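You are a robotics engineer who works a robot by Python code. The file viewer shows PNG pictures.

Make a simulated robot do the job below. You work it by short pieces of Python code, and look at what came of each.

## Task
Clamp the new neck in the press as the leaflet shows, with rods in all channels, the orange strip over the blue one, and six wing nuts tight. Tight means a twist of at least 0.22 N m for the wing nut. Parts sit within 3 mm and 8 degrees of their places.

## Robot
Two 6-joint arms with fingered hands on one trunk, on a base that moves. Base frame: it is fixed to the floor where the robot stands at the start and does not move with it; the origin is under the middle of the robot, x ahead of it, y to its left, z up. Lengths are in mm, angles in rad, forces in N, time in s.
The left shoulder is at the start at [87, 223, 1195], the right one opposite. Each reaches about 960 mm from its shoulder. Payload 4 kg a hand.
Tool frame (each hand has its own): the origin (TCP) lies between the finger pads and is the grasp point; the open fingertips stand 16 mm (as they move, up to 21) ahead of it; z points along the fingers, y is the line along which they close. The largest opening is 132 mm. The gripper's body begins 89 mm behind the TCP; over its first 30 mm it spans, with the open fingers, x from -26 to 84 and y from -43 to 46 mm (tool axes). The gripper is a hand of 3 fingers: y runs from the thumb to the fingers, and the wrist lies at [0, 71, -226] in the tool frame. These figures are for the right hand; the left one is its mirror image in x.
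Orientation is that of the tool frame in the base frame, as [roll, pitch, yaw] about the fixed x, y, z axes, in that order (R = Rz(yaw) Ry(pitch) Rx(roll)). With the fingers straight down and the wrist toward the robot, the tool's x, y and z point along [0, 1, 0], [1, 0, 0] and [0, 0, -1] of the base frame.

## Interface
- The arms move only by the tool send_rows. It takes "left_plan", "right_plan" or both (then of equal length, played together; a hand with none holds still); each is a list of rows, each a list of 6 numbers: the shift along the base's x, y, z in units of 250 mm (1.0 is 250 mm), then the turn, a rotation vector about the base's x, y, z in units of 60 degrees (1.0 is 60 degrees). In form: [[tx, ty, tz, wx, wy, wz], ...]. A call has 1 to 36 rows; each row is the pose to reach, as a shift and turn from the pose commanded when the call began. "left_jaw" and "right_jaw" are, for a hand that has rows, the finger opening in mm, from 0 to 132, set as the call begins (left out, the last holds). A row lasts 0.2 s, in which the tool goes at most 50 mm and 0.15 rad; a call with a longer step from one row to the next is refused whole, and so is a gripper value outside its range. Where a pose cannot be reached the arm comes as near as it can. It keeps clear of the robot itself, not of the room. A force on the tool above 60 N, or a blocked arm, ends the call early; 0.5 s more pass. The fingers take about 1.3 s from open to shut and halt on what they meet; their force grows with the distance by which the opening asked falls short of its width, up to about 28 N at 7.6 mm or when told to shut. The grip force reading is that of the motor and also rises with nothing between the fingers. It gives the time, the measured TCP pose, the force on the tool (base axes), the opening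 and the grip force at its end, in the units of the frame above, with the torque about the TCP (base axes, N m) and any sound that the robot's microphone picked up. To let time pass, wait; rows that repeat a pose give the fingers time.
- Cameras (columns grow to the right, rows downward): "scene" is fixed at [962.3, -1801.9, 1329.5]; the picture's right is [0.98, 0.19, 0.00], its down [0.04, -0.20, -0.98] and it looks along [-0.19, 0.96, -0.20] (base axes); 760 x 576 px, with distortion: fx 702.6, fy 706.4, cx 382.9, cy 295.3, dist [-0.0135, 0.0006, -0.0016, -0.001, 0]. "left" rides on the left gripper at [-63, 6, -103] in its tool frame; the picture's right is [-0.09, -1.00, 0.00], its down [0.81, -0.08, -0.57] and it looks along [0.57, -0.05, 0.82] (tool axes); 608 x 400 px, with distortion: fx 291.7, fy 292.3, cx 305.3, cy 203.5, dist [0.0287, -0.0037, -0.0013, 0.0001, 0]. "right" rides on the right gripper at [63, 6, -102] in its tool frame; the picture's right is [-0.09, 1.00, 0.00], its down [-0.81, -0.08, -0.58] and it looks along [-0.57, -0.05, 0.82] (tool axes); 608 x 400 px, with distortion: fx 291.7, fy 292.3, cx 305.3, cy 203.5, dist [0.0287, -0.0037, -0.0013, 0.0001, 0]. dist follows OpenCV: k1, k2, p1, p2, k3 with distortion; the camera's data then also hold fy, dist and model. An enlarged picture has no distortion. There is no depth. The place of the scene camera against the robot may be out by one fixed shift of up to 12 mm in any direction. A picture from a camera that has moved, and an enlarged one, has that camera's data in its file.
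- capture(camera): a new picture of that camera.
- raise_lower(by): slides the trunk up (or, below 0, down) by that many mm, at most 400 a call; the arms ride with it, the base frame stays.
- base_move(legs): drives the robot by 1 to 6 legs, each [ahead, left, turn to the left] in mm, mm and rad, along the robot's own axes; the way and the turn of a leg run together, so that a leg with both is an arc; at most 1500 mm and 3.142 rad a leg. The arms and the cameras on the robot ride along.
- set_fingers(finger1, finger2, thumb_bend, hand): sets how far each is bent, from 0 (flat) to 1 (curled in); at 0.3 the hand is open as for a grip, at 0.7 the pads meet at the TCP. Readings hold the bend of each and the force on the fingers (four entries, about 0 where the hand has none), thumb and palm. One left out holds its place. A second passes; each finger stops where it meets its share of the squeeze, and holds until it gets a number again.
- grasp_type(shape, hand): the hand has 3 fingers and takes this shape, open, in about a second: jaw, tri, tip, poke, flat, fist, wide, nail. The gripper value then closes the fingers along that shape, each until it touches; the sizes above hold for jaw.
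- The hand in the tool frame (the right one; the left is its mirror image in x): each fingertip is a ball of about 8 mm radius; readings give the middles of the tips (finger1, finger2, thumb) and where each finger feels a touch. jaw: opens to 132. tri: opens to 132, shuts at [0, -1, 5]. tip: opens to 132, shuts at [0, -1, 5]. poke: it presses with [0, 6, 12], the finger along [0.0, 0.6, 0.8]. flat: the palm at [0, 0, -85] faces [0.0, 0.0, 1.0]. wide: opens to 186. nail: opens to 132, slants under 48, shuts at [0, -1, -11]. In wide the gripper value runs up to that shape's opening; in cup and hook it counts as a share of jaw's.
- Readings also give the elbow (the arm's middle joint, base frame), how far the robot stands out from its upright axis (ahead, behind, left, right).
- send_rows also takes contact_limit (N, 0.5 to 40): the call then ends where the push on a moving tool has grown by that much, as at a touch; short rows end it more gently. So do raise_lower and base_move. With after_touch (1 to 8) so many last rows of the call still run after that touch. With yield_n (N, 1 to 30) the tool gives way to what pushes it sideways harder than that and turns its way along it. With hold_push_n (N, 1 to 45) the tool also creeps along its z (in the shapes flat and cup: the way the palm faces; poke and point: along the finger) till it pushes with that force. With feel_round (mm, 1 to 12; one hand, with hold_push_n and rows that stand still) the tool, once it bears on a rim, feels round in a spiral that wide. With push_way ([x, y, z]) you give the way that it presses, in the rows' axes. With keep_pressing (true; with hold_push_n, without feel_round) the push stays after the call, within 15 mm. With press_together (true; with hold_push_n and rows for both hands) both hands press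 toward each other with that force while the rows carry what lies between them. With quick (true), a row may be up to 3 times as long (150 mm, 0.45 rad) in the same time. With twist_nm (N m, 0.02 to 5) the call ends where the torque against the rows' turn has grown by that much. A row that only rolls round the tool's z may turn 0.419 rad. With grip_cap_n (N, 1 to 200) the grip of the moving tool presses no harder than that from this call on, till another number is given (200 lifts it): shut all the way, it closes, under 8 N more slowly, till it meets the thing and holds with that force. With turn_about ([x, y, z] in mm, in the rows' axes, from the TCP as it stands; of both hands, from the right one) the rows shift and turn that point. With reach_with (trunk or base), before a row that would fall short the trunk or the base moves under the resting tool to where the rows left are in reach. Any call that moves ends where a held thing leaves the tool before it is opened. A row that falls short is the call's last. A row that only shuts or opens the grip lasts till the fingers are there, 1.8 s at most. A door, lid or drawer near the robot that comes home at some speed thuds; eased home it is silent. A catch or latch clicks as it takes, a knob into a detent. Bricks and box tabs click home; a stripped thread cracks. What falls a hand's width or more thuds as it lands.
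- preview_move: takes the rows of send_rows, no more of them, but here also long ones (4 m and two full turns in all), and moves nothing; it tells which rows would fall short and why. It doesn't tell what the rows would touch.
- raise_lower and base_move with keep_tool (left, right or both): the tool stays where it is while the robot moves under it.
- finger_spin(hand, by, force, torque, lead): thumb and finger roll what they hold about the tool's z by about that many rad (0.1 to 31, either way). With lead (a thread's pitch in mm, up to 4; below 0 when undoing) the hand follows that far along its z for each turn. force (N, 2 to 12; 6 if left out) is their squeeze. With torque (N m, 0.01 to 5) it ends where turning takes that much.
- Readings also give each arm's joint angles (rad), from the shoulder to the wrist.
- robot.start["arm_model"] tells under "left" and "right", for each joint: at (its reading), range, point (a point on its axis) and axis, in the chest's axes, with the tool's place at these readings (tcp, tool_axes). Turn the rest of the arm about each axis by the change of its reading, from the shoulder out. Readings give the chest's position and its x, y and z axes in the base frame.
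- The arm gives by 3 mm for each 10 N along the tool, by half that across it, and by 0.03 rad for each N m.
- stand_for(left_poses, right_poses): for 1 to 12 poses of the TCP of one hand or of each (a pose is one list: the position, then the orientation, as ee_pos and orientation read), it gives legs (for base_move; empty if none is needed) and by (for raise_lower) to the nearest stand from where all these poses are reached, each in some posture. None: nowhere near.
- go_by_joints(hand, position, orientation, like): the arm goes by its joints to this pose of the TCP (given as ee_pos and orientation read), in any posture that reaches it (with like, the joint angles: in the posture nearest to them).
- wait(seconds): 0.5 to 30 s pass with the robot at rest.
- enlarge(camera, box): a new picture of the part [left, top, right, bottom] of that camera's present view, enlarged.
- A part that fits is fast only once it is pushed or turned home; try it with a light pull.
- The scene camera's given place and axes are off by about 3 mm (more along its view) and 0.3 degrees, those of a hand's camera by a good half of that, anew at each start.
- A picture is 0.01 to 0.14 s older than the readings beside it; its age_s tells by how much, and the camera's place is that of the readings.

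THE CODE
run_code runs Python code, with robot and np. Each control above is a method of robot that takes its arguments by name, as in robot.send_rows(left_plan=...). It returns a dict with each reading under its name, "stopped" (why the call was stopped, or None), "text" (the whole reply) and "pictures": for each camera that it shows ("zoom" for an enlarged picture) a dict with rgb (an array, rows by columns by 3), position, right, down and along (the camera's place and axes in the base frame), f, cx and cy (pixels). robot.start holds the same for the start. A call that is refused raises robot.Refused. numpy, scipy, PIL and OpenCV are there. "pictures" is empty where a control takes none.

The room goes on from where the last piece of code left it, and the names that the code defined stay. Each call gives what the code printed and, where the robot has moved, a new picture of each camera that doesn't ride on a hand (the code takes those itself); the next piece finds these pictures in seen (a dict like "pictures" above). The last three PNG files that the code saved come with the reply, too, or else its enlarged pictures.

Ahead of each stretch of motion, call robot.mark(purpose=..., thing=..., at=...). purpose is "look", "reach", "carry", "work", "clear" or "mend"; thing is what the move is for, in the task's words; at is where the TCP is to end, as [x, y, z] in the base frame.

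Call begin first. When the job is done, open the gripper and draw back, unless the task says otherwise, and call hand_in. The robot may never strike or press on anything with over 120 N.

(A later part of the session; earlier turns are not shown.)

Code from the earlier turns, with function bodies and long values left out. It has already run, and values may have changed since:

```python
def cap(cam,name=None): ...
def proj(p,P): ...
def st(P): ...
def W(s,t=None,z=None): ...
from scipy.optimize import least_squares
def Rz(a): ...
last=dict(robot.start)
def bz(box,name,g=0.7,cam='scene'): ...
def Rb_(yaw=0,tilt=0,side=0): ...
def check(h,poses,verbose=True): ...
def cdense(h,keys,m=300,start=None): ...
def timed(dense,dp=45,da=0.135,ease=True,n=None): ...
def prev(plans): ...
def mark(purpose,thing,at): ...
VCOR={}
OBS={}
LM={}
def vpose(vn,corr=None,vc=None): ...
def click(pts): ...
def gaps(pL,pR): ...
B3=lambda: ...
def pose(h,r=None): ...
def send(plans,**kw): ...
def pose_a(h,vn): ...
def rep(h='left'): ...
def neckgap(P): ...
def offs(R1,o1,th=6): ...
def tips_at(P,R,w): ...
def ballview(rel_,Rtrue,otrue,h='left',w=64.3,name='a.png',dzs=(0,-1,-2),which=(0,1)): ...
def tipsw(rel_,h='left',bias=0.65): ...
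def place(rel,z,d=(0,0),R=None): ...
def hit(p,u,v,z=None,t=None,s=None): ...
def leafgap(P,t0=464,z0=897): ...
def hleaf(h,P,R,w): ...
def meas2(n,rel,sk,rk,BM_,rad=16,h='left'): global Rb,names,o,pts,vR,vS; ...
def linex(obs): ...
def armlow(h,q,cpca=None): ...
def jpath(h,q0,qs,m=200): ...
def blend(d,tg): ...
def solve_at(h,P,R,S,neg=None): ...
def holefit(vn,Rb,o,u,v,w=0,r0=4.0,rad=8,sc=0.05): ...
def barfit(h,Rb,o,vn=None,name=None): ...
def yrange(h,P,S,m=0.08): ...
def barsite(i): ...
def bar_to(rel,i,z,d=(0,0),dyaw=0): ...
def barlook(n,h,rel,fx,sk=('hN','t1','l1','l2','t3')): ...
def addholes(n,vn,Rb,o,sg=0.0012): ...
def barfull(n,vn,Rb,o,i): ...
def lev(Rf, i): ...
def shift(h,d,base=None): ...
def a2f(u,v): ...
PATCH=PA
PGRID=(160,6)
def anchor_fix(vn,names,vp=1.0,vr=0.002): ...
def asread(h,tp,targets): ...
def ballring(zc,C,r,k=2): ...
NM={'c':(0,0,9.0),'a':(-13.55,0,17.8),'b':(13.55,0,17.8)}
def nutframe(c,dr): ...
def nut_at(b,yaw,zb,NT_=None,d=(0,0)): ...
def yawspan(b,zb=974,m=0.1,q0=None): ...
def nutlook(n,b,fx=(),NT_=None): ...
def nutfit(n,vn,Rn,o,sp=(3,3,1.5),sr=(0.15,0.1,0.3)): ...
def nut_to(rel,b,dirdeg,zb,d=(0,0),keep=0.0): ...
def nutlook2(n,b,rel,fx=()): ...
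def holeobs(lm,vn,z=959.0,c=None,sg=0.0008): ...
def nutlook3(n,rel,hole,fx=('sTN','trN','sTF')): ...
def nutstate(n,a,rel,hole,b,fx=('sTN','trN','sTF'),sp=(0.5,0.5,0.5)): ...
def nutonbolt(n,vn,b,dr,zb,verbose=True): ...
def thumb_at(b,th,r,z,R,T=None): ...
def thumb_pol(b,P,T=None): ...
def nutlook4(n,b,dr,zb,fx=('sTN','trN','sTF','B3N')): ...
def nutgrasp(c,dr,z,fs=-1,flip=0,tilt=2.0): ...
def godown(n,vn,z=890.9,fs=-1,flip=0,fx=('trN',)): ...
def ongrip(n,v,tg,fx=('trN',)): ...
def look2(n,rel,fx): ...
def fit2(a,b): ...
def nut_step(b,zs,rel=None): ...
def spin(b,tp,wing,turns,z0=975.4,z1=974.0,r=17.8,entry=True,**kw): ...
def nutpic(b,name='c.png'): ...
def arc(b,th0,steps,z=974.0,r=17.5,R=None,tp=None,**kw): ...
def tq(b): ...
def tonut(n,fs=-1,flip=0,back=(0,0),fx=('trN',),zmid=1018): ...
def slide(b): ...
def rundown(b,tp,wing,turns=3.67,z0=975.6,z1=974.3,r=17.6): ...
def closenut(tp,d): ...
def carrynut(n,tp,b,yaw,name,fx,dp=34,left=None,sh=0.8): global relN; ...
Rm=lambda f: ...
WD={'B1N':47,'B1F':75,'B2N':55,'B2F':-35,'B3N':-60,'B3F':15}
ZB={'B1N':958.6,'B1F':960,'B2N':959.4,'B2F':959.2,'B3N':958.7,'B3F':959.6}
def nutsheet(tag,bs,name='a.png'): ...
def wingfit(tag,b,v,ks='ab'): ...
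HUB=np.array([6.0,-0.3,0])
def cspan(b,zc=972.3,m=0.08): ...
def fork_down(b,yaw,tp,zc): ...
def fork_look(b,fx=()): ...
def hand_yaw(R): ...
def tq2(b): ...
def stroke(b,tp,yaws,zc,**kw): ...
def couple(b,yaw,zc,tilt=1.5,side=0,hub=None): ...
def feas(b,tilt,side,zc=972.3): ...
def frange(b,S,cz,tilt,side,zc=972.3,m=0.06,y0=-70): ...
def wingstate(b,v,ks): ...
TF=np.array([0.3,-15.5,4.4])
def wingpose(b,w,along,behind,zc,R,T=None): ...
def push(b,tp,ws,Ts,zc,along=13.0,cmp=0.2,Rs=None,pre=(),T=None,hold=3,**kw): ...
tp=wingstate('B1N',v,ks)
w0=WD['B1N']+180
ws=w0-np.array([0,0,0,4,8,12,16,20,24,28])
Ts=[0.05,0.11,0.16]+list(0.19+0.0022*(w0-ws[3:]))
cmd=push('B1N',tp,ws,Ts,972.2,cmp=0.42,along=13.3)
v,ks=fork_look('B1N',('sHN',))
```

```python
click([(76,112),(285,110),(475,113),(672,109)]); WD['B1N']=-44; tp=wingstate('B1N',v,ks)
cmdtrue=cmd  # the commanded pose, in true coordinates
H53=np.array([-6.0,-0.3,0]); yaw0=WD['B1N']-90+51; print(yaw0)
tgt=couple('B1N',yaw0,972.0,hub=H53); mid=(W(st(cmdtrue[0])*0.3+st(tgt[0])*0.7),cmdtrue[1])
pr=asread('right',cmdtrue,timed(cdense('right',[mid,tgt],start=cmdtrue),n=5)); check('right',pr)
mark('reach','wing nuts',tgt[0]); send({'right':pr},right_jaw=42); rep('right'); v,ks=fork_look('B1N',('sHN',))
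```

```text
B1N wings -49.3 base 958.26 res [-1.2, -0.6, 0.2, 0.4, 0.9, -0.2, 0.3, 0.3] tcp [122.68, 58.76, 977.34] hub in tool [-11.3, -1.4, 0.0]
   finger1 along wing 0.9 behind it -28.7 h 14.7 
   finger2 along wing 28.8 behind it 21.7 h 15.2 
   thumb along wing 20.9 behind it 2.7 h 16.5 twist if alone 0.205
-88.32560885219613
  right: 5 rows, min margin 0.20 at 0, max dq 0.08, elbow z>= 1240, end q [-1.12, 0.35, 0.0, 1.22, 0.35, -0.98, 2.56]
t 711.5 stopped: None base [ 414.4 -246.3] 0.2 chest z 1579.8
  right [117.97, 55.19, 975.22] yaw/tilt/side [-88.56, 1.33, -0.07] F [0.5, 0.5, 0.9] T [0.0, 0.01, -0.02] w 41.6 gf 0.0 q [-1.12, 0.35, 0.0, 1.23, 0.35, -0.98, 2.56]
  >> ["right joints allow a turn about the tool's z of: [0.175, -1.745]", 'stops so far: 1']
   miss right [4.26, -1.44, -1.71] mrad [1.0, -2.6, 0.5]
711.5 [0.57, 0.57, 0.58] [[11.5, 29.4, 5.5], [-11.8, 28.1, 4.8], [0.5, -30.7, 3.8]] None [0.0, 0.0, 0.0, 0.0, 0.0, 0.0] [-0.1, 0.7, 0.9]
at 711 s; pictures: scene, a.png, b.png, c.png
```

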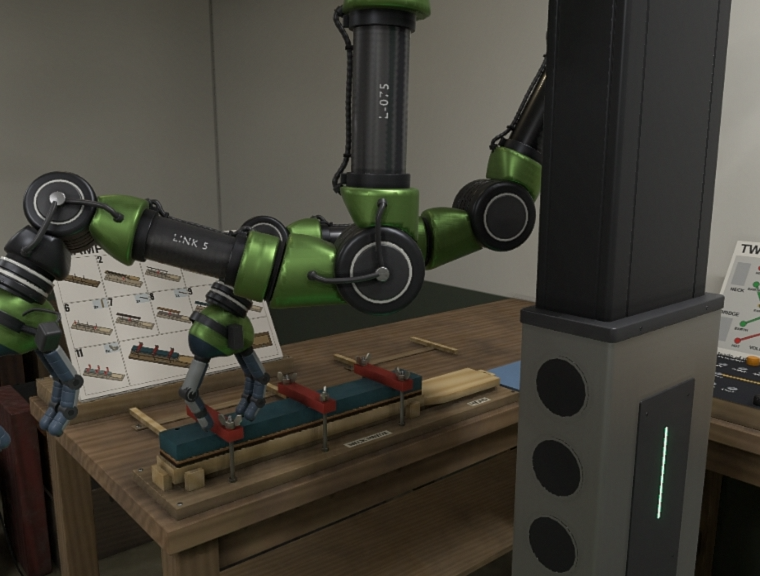

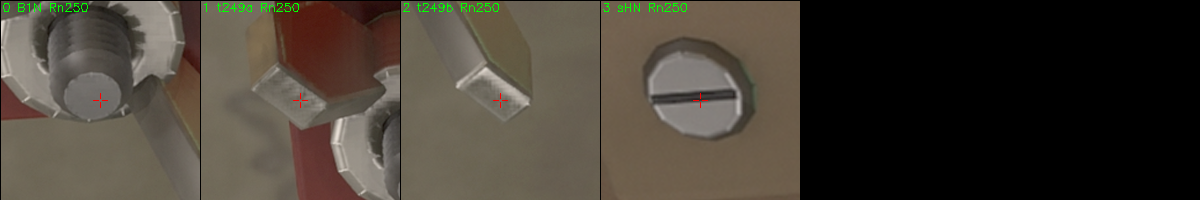

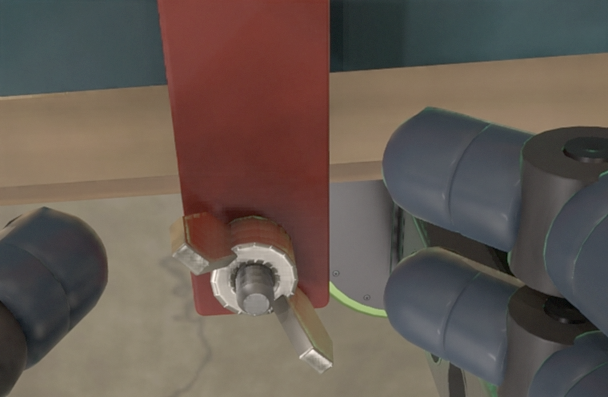

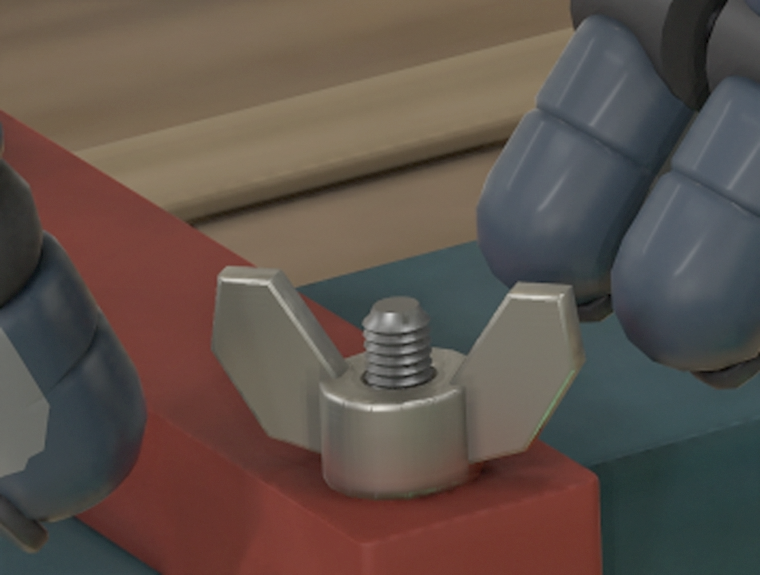

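```python
click([(93,95),(290,96),(494,93),(693,97)]); tp=wingstate('B1N',v,ks); print('delta',90+hand_yaw(tp[1])-WD['B1N'])
```

```text
B1N wings -48.5 base 958.20 res [0.3, 0.2, 0.1, 0.0, -0.2, 0.0, -0.1, -0.2] tcp [118.48, 54.95, 975.54] hub in tool [-7.0, 0.6, 0.0]
   finger1 along wing 4.4 behind it 34.1 h 12.5 
   finger2 along wing 21.4 behind it 18.1 h 13.2 
   thumb along wing 25.8 behind it 19.0 h 12.8 twist if alone -0.019
delta 49.95868217158635
at 711 s; pictures: none, as the robot has not moved
```

```python
y0=hand_yaw(tp[1]); c0=couple('B1N',y0,972.0,hub=H53)
pr=asread('right',tp,[c0]*4); mark('work','wing nuts',c0[0]); send({'right':pr},right_jaw=4,grip_cap_n=200); rep('right'); T=tq2('B1N'); bz([220,90,440,235],'a.png',cam='right')
if last['stopped'] is None and T<0.3:
    pr=asread('right',c0,[couple('B1N',y,972.0,hub=H53) for y in list(np.linspace(y0,-102,6)[1:])+[-102]*3]); check('right',pr)
    send({'right':pr}); rep('right'); T=tq2('B1N'); v,ks=fork_look('B1N',('sHN',))
```

```text
t 712.8 stopped: None base [ 414.4 -246.3] 0.2 chest z 1579.8
  right [120.47, 54.01, 975.29] yaw/tilt/side [-88.51, 1.29, -0.01] F [-2.0, 0.1, -0.3] T [0.0, 0.04, 0.06] w 13.7 gf 15.2 q [-1.12, 0.34, 0.0, 1.24, 0.35, -0.99, 2.56]
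  >> ["right joints allow a turn about the tool's z of: [0.175, -1.745]", 'stops so far: 1']
   miss right [1.69, -0.17, -0.69] mrad [0.4, 3.3, 1.0]
712.8 [0.68, 0.65, 0.65] [[11.7, 11.6, 4.8], [-11.7, 15.2, 4.8], [0.1, -17.5, 3.7]] [None, [-15.7, 10.5, 4.6], [4.4, -10.7, 3.1]] [0.0, 1.2, 0.0, 0.0, 2.8, 0.0] [-1.3, -1.5, -0.3]
   twist about bolt 0.072 yaw -88.5 touch radii [None, 15.4, 14.0] pad forces 0.0 2.8 net [-2.0, 0.1, -0.3] []
  right: 8 rows, min margin 0.13 at 4, max dq 0.06, elbow z>= 1236, end q [-1.14, 0.32, 0.0, 1.27, 0.17, -0.93, 2.87]
t 714.9 stopped: None base [ 414.4 -246.3] 0.2 chest z 1579.1
  right [120.34, 54.3, 975.35] yaw/tilt/side [-101.43, 1.57, 0.24] F [-6.0, -0.8, 0.1] T [0.03, 0.04, 0.15] w 8.0 gf 16.5 q [-1.14, 0.33, 0.0, 1.26, 0.18, -0.93, 2.86]
  >> ["right joints allow a turn about the tool's z of: [0.0, -1.92]", 'stops so far: 1']
   miss right [-1.52, 0.46, 0.06] mrad [-5.3, -4.0, 8.6]
714.9 [0.74, 0.67, 0.68] [[11.5, 1.4, -0.5], [-12.5, 13.9, 4.9], [0.2, -11.1, 2.3]] [[8.7, -4.0, 0.1], [-13.6, 10.1, 4.4], [3.1, -5.7, 3.6]] [1.3, 7.5, 0.1, 0.1, 14.4, 0.0] [-3.1, -5.2, 0.1]
   twist about bolt 0.187 yaw -101.4 touch radii [15.7, 12.3, 11.2] pad forces 1.3 14.4 net [-6.0, -0.8, 0.1] []
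at 715 s; pictures: scene, a.png, b.png, c.png
```

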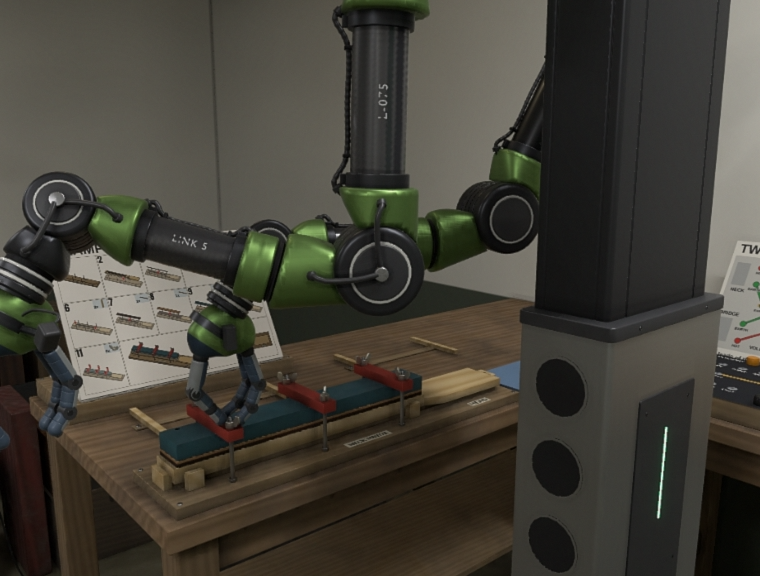

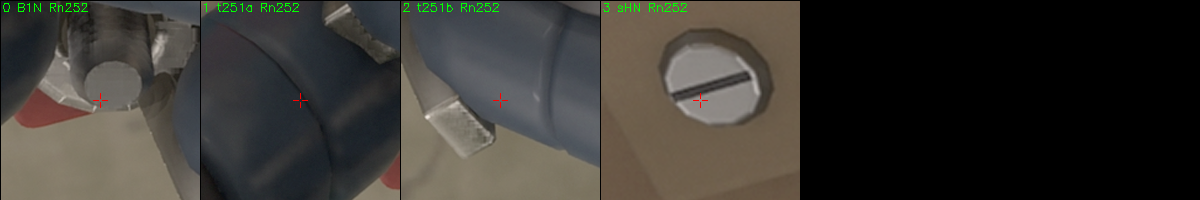

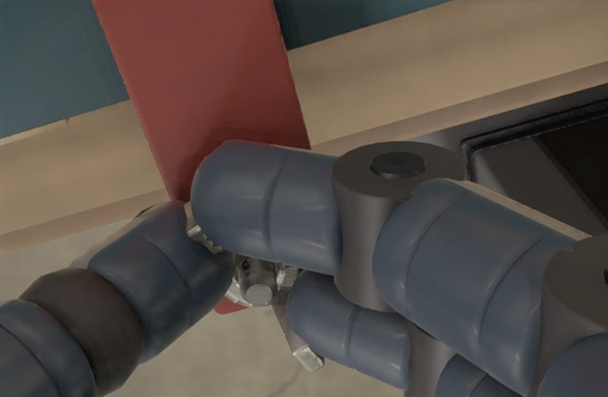

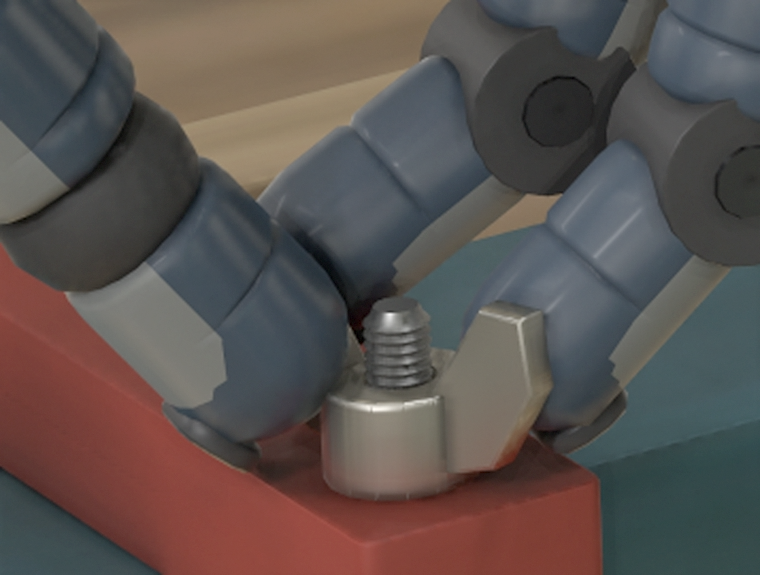

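```python
mark('clear','wing nuts',W(120,54,998)); send({'right':[pose('right')]},right_jaw=50)
vW=nutsheet('w1',['B1N'],'c.png')
Rs_=Rb_(-80,1.5); hv=thumb_at('B1F',WD['B1F']+52,20,992,Rs_); p0=st(pose('right')[0]); R0=pose('right')[1]
pr=timed(cdense('right',[(W(p0+[0,0,20]),R0),hv])); m,_=check('right',pr); g=gaps([],pr); print([st(x[0]).round().tolist() for x in pr])
if g>12 and m>0.03 and prev({'right':pr}):
    mark('reach','wing nuts',hv[0]); send({'right':pr}); PW=(list(PATCH),PGRID); v,ks=fork_look('B1F',('B1N','sHN','B2N'))
```

```text
t 717.2 stopped: None base [ 414.4 -246.3] 0.2 chest z 1579.9
  right [118.61, 54.3, 976.2] yaw/tilt/side [-101.23, 1.56, 0.29] F [-0.2, 0.3, -0.9] T [0.01, 0.02, -0.02] w 49.8 gf 0.1 q [-1.15, 0.33, 0.0, 1.25, 0.18, -0.93, 2.86]
  >> ["right joints allow a turn about the tool's z of: [0.0, -1.92]", 'stops so far: 1']
   miss right [-1.72, 0.0, 0.85] mrad [-0.8, 0.3, 3.5]
  right: 5 rows, min margin 0.16 at 0, max dq 0.24, elbow z>= 1238, end q [-0.89, 0.5, 0.0, 1.05, 0.55, -1.13, 2.15]
  arm gap 61 at 0
[[119.0, 58.0, 997.0], [127.0, 97.0, 997.0], [134.0, 136.0, 997.0], [140.0, 163.0, 997.0], [142.0, 175.0, 997.0]]
every row is in reach
t 718.8 stopped: None base [ 414.4 -246.3] 0.2 chest z 1579.9
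  right [144.94, 173.47, 996.66] yaw/tilt/side [-80.58, 1.25, -0.14] F [0.3, 0.5, 0.1] T [-0.02, 0.01, 0.02] w 50.2 gf 0.1 q [-0.89, 0.49, 0.0, 1.07, 0.54, -1.13, 2.17]
  >> ["right joints allow a turn about the tool's z of: [0.524, -1.047]", 'stops so far: 1']
   miss right [2.92, -1.24, -0.55] mrad [1.6, 4.7, -10.1]
at 719 s; pictures: scene, a.png, b.png, c.png
```

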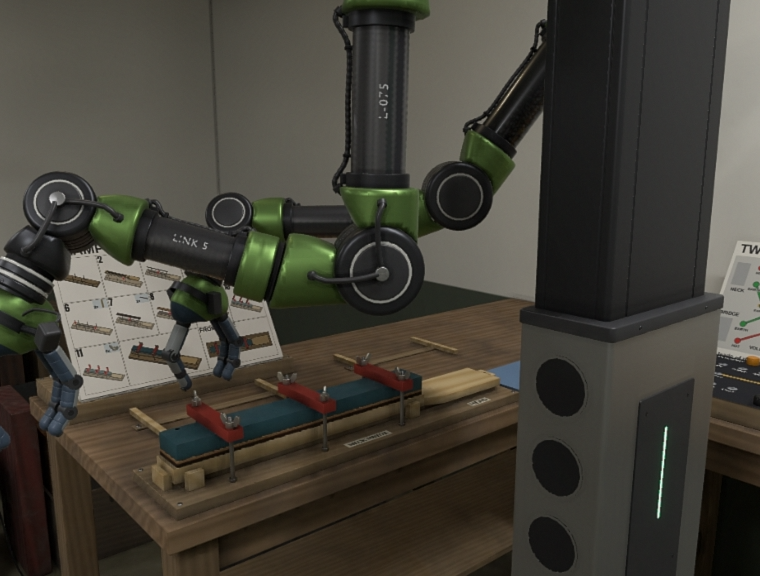

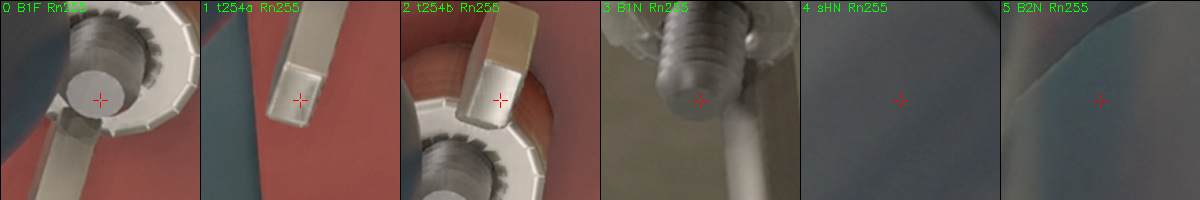

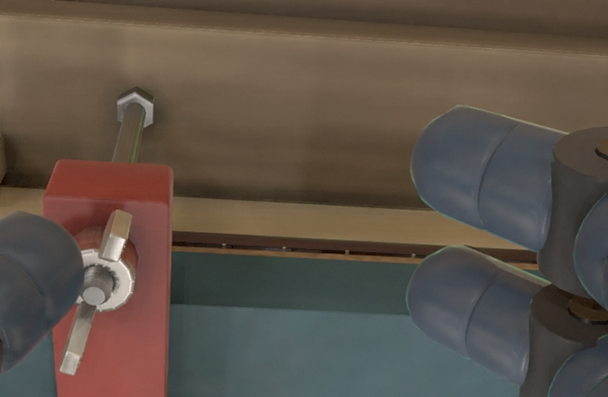

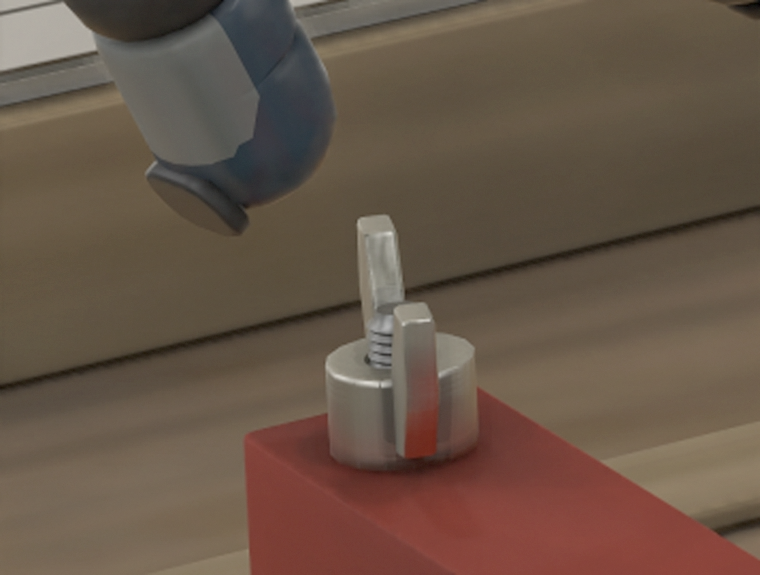

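```python
click([(96,94),(297,95),(493,94),(695,103)]); tp=wingstate('B1F',v,ks)
def stirpose(b,th,z,R,r=16.9,off=1.1):
    P,_=thumb_at(b,th,r,z,R); return P+R[:,1]*off,R
w=WD['B1F']; path=[stirpose('B1F',w+52,z,Rs_,r=19.5) for z in (987,981,976)]+[stirpose('B1F',w+42-12*i,974.6,Rs_) for i in range(10)]
pr=asread('right',tp,path); check('right',pr); mark('work','wing nuts',pr[-1][0]); send({'right':pr},contact_limit=6); rep('right'); tq('B1F')
print(thumb_pol('B1F',pose('right'),np.array(last['right_fingertips'][2])),w+42-108); z=nutpic('B1F','c.png')
```

```text
B1F wings 72.2 base 960.05 res [0.0, 0.4, 0.2, -0.2, -0.2, 0.4, -0.0, -0.5] tcp [145.18, 172.76, 996.23] hub in tool [-16.2, -29.0, -0.7]
   finger1 along wing 54.5 behind it -42.2 h 32.0 
   finger2 along wing 32.2 behind it -53.4 h 31.7 
   thumb along wing 12.1 behind it 11.8 h 31.7 twist if alone -0.009
  right: 13 rows, min margin 0.85 at 12, max dq 0.04, elbow z>= 1251, end q [-0.87, 0.41, 0.0, 1.15, 0.55, -1.14, 2.15]
t 721.9 stopped: stopped in row 13 (right hand): the force on the tool changed by as much as was asked; the commanded pose now lies on the row's line, as far along as the tool got base [ 414.5 -246.4] 0.1 chest z 1579.3
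  right [166.39, 170.85, 980.52] yaw/tilt/side [-80.63, 1.42, 0.03] F [0.1, 0.6, -0.5] T [-0.0, -0.01, 0.02] w 46.9 gf 0.1 q [-0.87, 0.44, 0.0, 1.1, 0.55, -1.13, 2.14]
  >> ["right joints allow a turn about the tool's z of: [0.698, -1.222]", 'stops so far: 1', "stopped in row 13 (right hand): the force on the tool changed by as much as was asked; the commanded pose now lies on the row's line, as far along as the tool got"]
   miss right [-4.32, 10.11, 0.27] mrad [0.3, 1.1, -10.8]
721.9 [0.55, 0.55, 0.57] [[12.9, 33.4, 5.0], [-12.0, 33.1, 5.2], [0.7, -30.1, 3.5]] [None, None, [-6.2, -35.1, 0.1]] [0.0, 0.0, 0.0, 0.0, 0.6, 0.0] [-0.4, 0.5, -0.5]
   torque about bolt from wrist sensor 0.047 from touch point 0.007 touch r 15.2 z 979.6
(np.float64(39.9), np.float64(22.8), np.float64(976.3)) 6.160482406011496
at 722 s; pictures: scene, c.png
```

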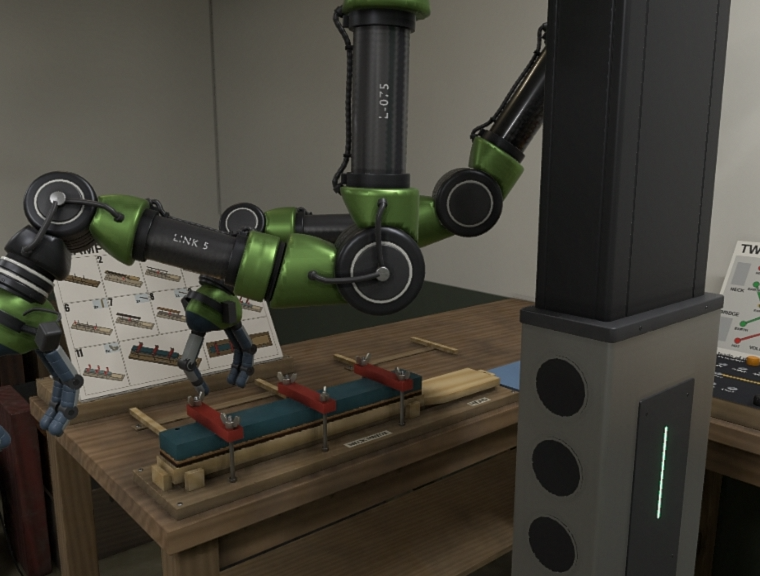

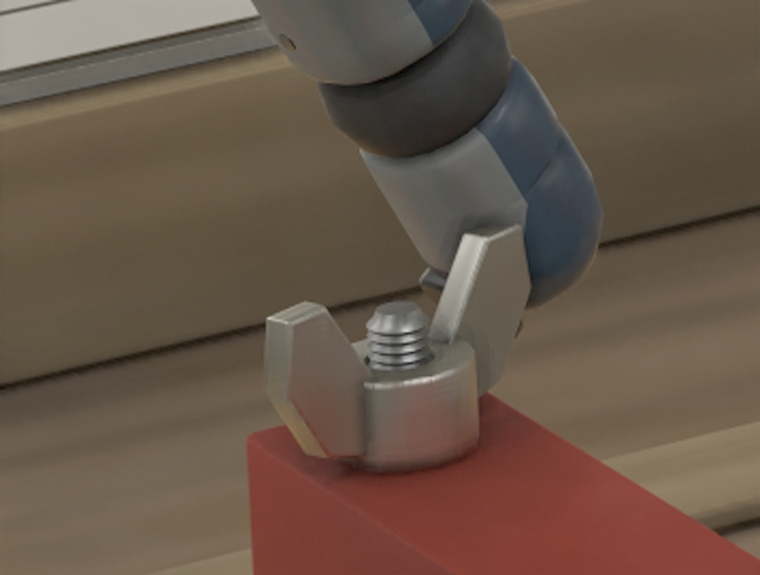

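```python
def around(b,yaw,hub,zc=None,back=(0,0),fx=(),jaw=42,via=None):
    zc=zc or ZB[b]+14.3; tgt=couple(b,yaw,zc,hub=hub); up=couple(b,yaw,zc+19,hub=hub); p0=st(pose('right')[0]); R0=pose('right')[1]
    k=[(W(p0+[back[0],back[1],5]),R0),(W(p0[0]+back[0],p0[1]+back[1],998),R0)]+(via or [])+[up,tgt]
    pr=timed(cdense('right',k),dp=30); m,_=check('right',pr); g=gaps([],pr); print([st(x[0]).round().tolist() for x in pr])
    assert g>12 and m>0.03 and prev({'right':pr})
    mark('reach','wing nuts',tgt[0]); send({'right':pr},right_jaw=jaw); rep('right'); return fork_look(b,fx)
vW=nutsheet('w2',['B1F','B1N'],'a.png')
```

```text
at 722 s; pictures: a.png
```

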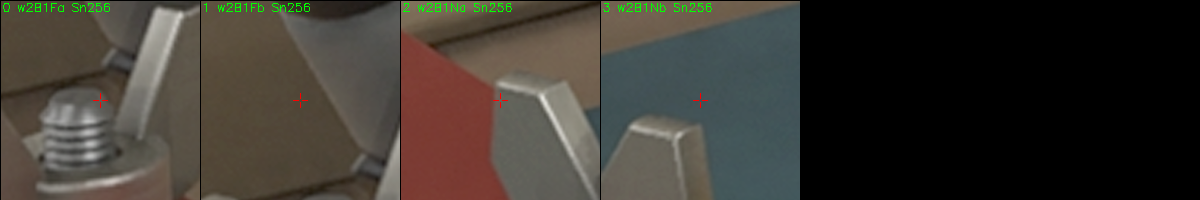

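```python
click([(532,82),(664,125)]); WD['B1N']=-70; wingfit('w2','B1N',vW)
WD['B1F']=24; vW=nutsheet('w3',['B1F'],'a.png')
```

```text
B1N wings -70.3 base z 957.99 depth 15.70 [0.1, -0.4, 0.5, 0.4]
at 722 s; pictures: a.png
```

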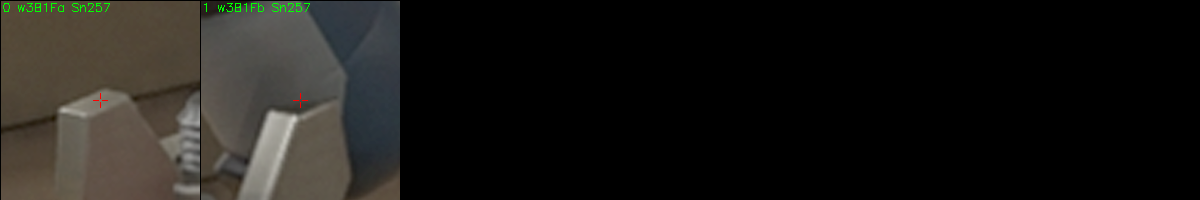

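```python
click([(94,102),(303,104)]); wingfit('w3','B1F',vW)
v,ks=around('B1F',WD['B1F']-90+21,HUB,back=(0,2),fx=('B1N','B2N','B2F'))
```

```text
B1F wings 22.0 base z 959.86 depth 14.10 [0.1, 0.1, 0.2, -0.1]
  right: 8 rows, min margin 0.64 at 5, max dq 0.10, elbow z>= 1257, end q [-0.92, 0.66, 0.0, 0.73, 0.69, -1.32, 1.59]
  arm gap 138 at 6
[[166.0, 173.0, 995.0], [159.0, 169.0, 998.0], [151.0, 164.0, 998.0], [142.0, 159.0, 998.0], [134.0, 154.0, 998.0], [126.0, 149.0, 998.0], [123.0, 148.0, 986.0], [123.0, 148.0, 978.0]]
every row is in reach
t 724.2 stopped: None base [ 414.4 -246.3] 0.2 chest z 1578.9
  right [125.11, 147.78, 978.79] yaw/tilt/side [-46.71, 1.86, 0.12] F [0.3, -0.0, 0.4] T [0.03, -0.0, 0.0] w 41.3 gf 0.2 q [-0.92, 0.65, 0.0, 0.74, 0.68, -1.33, 1.59]
  >> ["right joints allow a turn about the tool's z of: [1.047, -0.349]", 'stops so far: 1']
   miss right [1.66, -0.03, 0.32] mrad [2.7, -6.1, 4.5]
724.2 [0.58, 0.58, 0.58] [[12.4, 27.7, 4.8], [-11.9, 28.6, 5.0], [-0.1, -30.1, 3.4]] None [0.0, 0.0, 0.0, 0.0, 0.1, 0.0] [0.2, 0.2, 0.4]
at 724 s; pictures: scene, a.png, b.png, c.png
```

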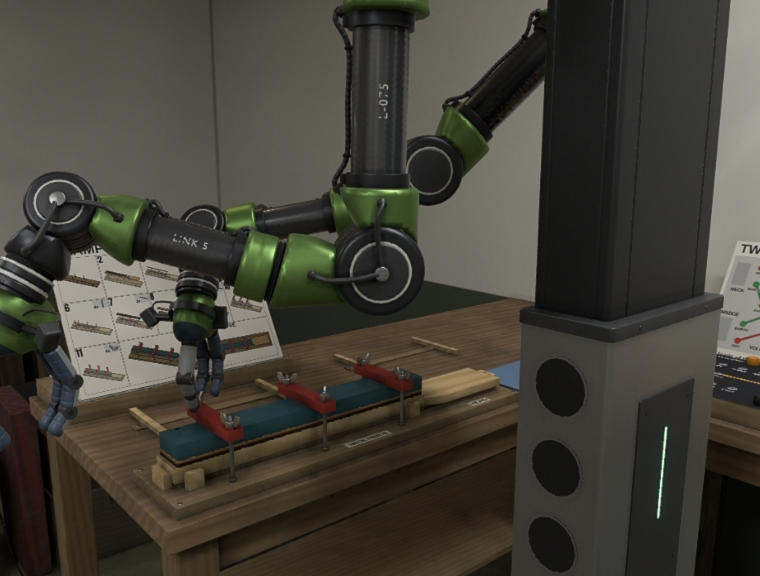

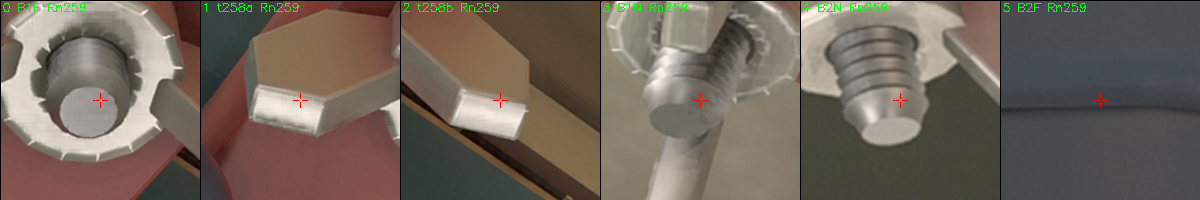

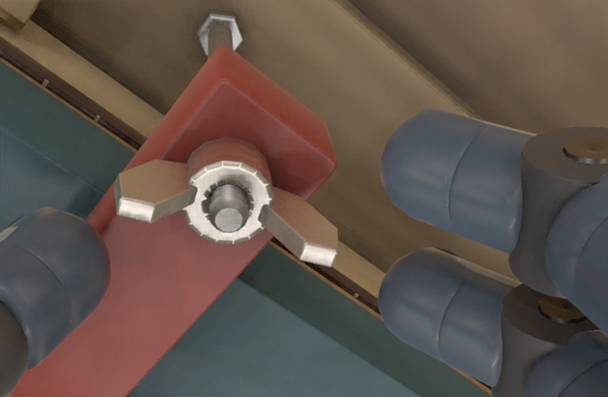

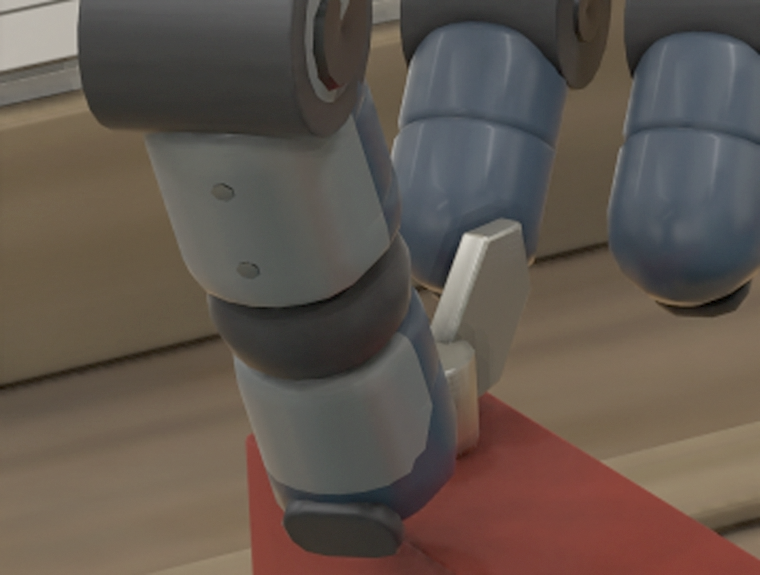

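```python
click([(88,112),(286,111),(489,113),(678,121),(891,131)]); tp=wingstate('B1F',v,ks)
def turn(b,tp,hub,jaw,y1,zc=None,step=3.0,lim=0.28,hold=3,tilt=1.5,side=0):
    zc=zc or ZB[b]+13.6; y0=hand_yaw(tp[1]); c0=couple(b,y0,zc,tilt,side,hub=hub)
    mark('work','wing nuts',couple(b,y1,zc,tilt,side,hub=hub)[0])
    if jaw is not None: send({'right':asread('right',tp,[c0]*3)},right_jaw=jaw,grip_cap_n=200); rep('right'); tp=c0
    n=int(np.ceil((y0-y1)/step)); pr=asread('right',tp,[couple(b,y,zc,tilt,side,hub=hub) for y in list(np.linspace(y0,y1,n+1)[1:])+[y1]*hold]); m,_=check('right',pr); assert m>0.02
    send({'right':pr},twist_nm=lim); rep('right'); T=tq2(b); print('   all pads',last['right_finger forces'])
    WD[b]=hand_yaw(pose('right')[1])+90-(9 if hub[0]>0 else 55); return T
T=turn('B1F',tp,HUB,12,-111); v,ks=fork_look('B1F',('B1N','sHN'))
```

```text
B1F wings 21.9 base 959.86 res [-0.0, -0.0, 0.1, 0.0, -0.1, -0.0, 0.3, 0.0, -0.1, -0.2] tcp [125.73, 148.45, 977.34] hub in tool [7.1, -2.3, -0.1]
   finger1 along wing 26.1 behind it 15.9 h 13.6 
   finger2 along wing 35.8 behind it -6.3 h 13.4 
   thumb along wing 23.2 behind it 16.8 h 13.1 twist if alone 0.007
t 725.4 stopped: None base [ 414.4 -246.3] 0.2 chest z 1578.9
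  right [123.74, 147.19, 977.57] yaw/tilt/side [-46.56, 1.34, 0.25] F [-0.2, -0.8, 0.1] T [0.02, 0.01, -0.01] w 12.2 gf 0.1 q [-0.92, 0.66, 0.0, 0.73, 0.69, -1.33, 1.58]
  >> ["right joints allow a turn about the tool's z of: [1.047, -0.349]", 'stops so far: 1']
   miss right [0.89, 0.04, -1.65] mrad [-3.0, 0.3, 2.6]
725.4 [0.68, 0.68, 0.67] [[12.2, 12.6, 3.7], [-11.7, 11.7, 4.2], [0.5, -11.9, 3.3]] [None, None, [4.9, -7.9, 6.9]] [0.2, 0.0, 0.1, 0.0, 0.8, 0.0] [0.5, -0.6, 0.1]
  right: 25 rows, min margin 0.12 at 21, max dq 0.07, elbow z>= 1262, end q [-1.01, 0.47, 0.0, 1.05, 0.16, -0.86, 2.88]
t 730.6 stopped: None base [ 414.4 -246.3] 0.1 chest z 1578.9
  right [115.21, 147.29, 976.89] yaw/tilt/side [-110.75, 1.45, 0.0] F [1.6, 3.0, -0.5] T [0.02, -0.04, 0.08] w 12.1 gf 0.1 q [-1.01, 0.47, 0.0, 1.04, 0.16, -0.86, 2.88]
  >> ["right joints allow a turn about the tool's z of: [0.0, -1.222]", 'stops so far: 1']
   miss right [-2.29, 1.54, -0.68] mrad [3.4, -3.4, 2.8]
730.6 [0.66, 0.67, 0.66] [[12.2, 14.3, 5.2], [-12.7, 13.2, 4.8], [0.2, -16.2, 3.7]] [[5.7, 13.1, 5.0], None, [8.2, -14.0, 4.0]] [4.6, 0.0, 0.0, 0.0, 2.0, 0.0] [-1.4, 3.1, -0.5]
   twist about bolt 0.075 yaw -110.8 touch radii [11.2, None, 16.1] pad forces 4.6 2.0 net [1.6, 3.0, -0.5] []
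   all pads [4.6, 0.0, 0.0, 0.0, 2.0, 0.0]
at 731 s; pictures: scene, a.png, b.png, c.png
```

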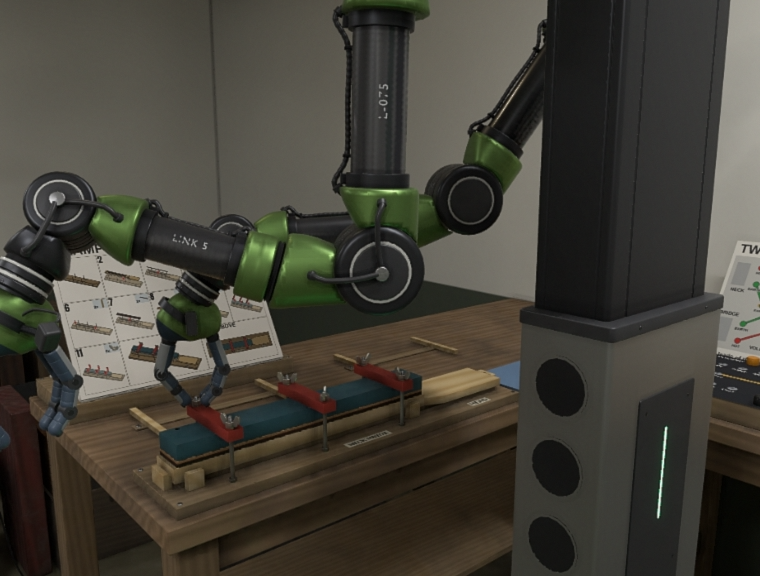

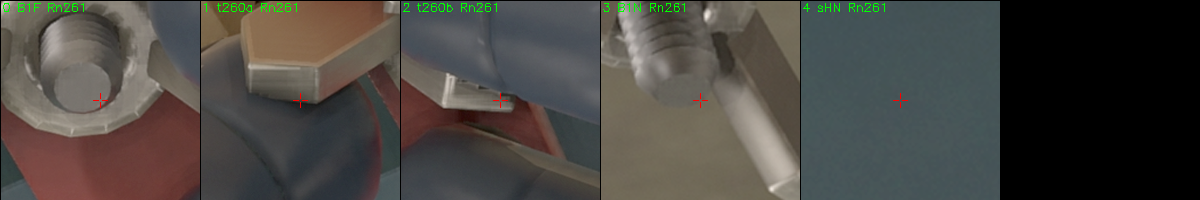

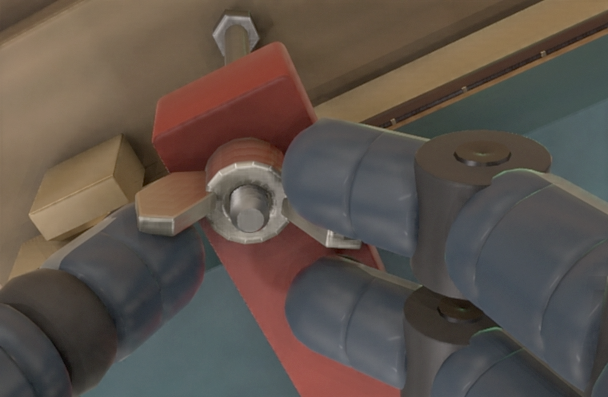

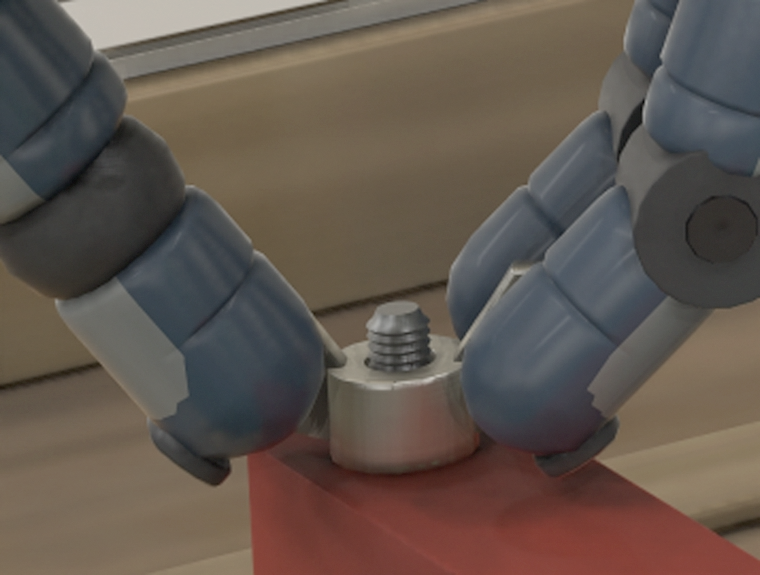

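```python
click([(82,88),(283,83),(478,92),(680,90)]); tp=wingstate('B1F',v,ks)
z=bz([175,385,265,452],'a.png'); z=bz([150,420,250,495],'b.png'); z=bz([365,365,435,418],'c.png')
```

```text
B1F wings -31.3 base 959.76 res [-0.4, 0.0, 0.8, 0.2, -0.2, 0.2, 0.0, -0.3] tcp [116.08, 146.14, 977.37] hub in tool [6.7, 0.8, 0.0]
   finger1 along wing 12.3 behind it 8.0 h 12.8 
   finger2 along wing 15.8 behind it -16.7 h 13.2 
   thumb along wing 15.5 behind it 9.5 h 13.5 twist if alone -0.045
at 731 s; pictures: a.png, b.png, c.png
```

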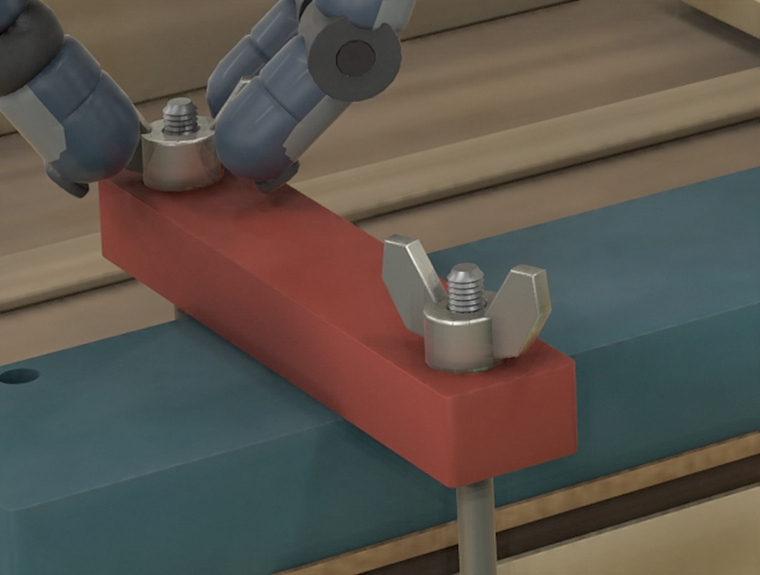

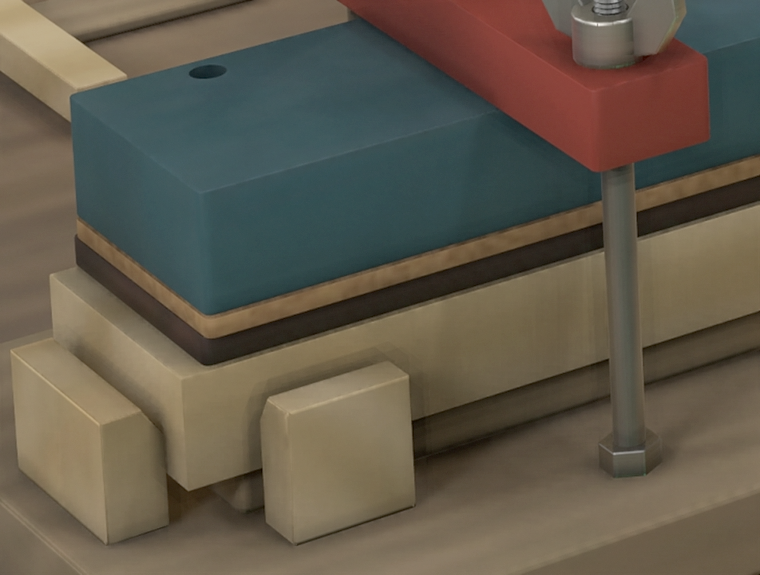

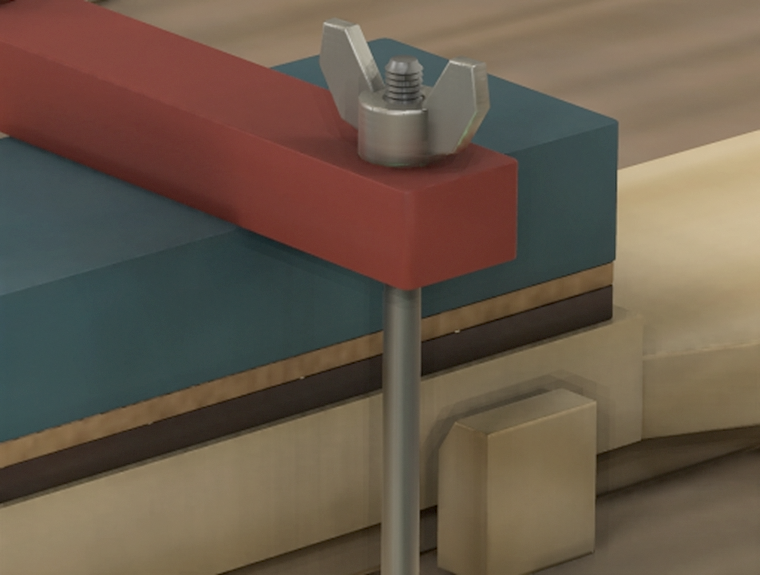

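```python
import inspect
bz([150,40,500,280],'b.png',cam='right'); 
u,v=proj(cap('scene'),LM['B2N']); bz([int(u)-110,int(v)-80,int(u)+110,int(v)+70],'a.png')
print(st(tp[0]),hand_yaw(tp[1]),st(pose('right')[0]))
```

```text
[116.1 146.1 977.4] -110.69669375965499 [115.2 147.3 976.9]
at 731 s; pictures: b.png, a.png
```

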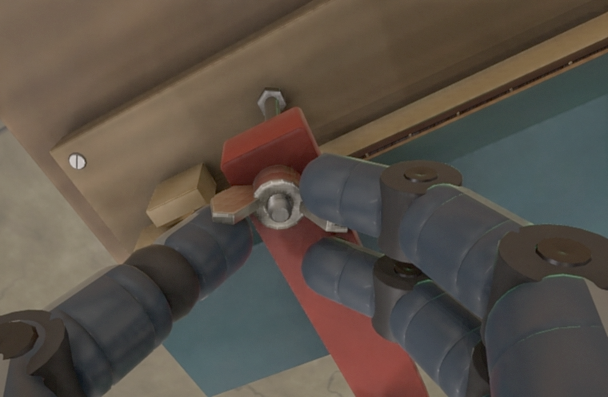

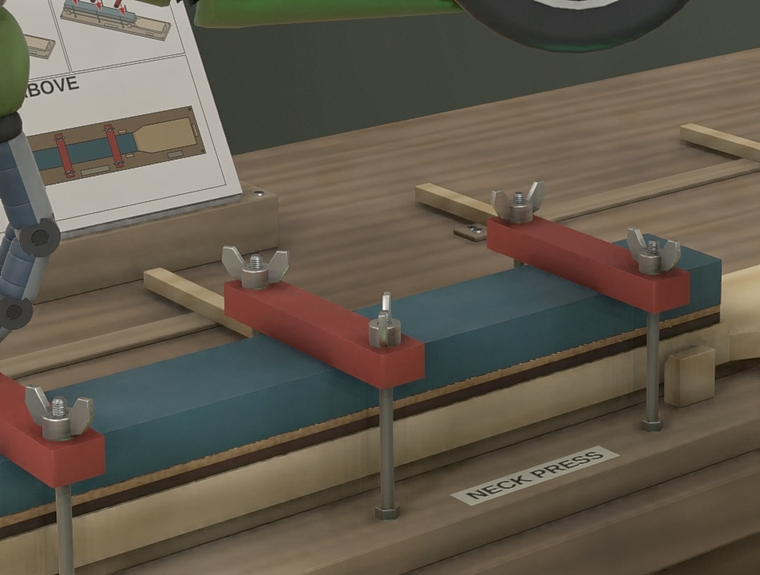

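```python
def rewind(b,tp,yaw,hub,zc=None,tilt=1.5,side=0,jaw=42,fx=(),t0=None,hub0=None):
    zc=zc or ZB[b]+14.0; y0=hand_yaw(tp[1]); B=st(LM[b])
    h0=tp[1].T@(W(B[0],B[1],st(tp[0])[2]-4.3)-tp[0]); h0[2]=0
    t0=tilt if t0 is None else t0
    n=max(3,int(np.ceil(abs(yaw-y0)/20))); f=np.linspace(0,1,n+1)[1:]
    T=[couple(b,y0+2,zc,t0,side,hub=h0)]+[couple(b,y0+x*(yaw-y0),zc,t0+x*(tilt-t0),side,hub=h0+x*(hub-h0)) for x in f]
    # rows: small enough steps
    T=[T[0]]+timed([T[0]]+[couple(b,y0+2+x*(yaw-y0-2),zc,t0+x*(tilt-t0),side,hub=h0+x*(hub-h0)) for x in np.linspace(0,1,60)[1:]],dp=30,da=0.14)
    pr=asread('right',tp,T); m,_=check('right',pr); g=gaps([],pr); assert m>0.02 and g>12 and prev({'right':pr})
    mark('reach','wing nuts',pr[-1][0]); send({'right':pr},right_jaw=jaw); rep('right'); return fork_look(b,fx)
b='B1F'
print(WD[b]-90+50)
v,ks=rewind(b,tp,WD[b]-90+50,H53)
```

```text
-71.32571880732165
  right: 8 rows, min margin 0.17 at 0, max dq 0.17, elbow z>= 1264, end q [-0.93, 0.59, 0.0, 0.85, 0.61, -1.1, 1.98]
  arm gap 110 at 0
every row is in reach
t 732.7 stopped: None base [ 414.4 -246.3] 0.1 chest z 1578.9
  right [115.94, 156.53, 978.78] yaw/tilt/side [-71.32, 1.35, -0.02] F [0.8, 1.4, -0.4] T [0.02, 0.03, -0.01] w 43.4 gf 0.0 q [-0.93, 0.58, 0.0, 0.86, 0.61, -1.1, 1.99]
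  >> ["right joints allow a turn about the tool's z of: [0.698, -0.524]", 'stops so far: 1']
   miss right [-0.66, -2.44, 1.09] mrad [-0.3, 2.1, 1.1]
732.7 [0.57, 0.57, 0.57] [[12.2, 30.3, 4.4], [-11.9, 29.4, 5.1], [0.2, -29.4, 4.1]] None [0.0, 0.0, 0.1, 0.0, 0.0, 0.0] [-0.6, 1.5, -0.4]
at 733 s; pictures: scene, a.png, b.png, c.png
```

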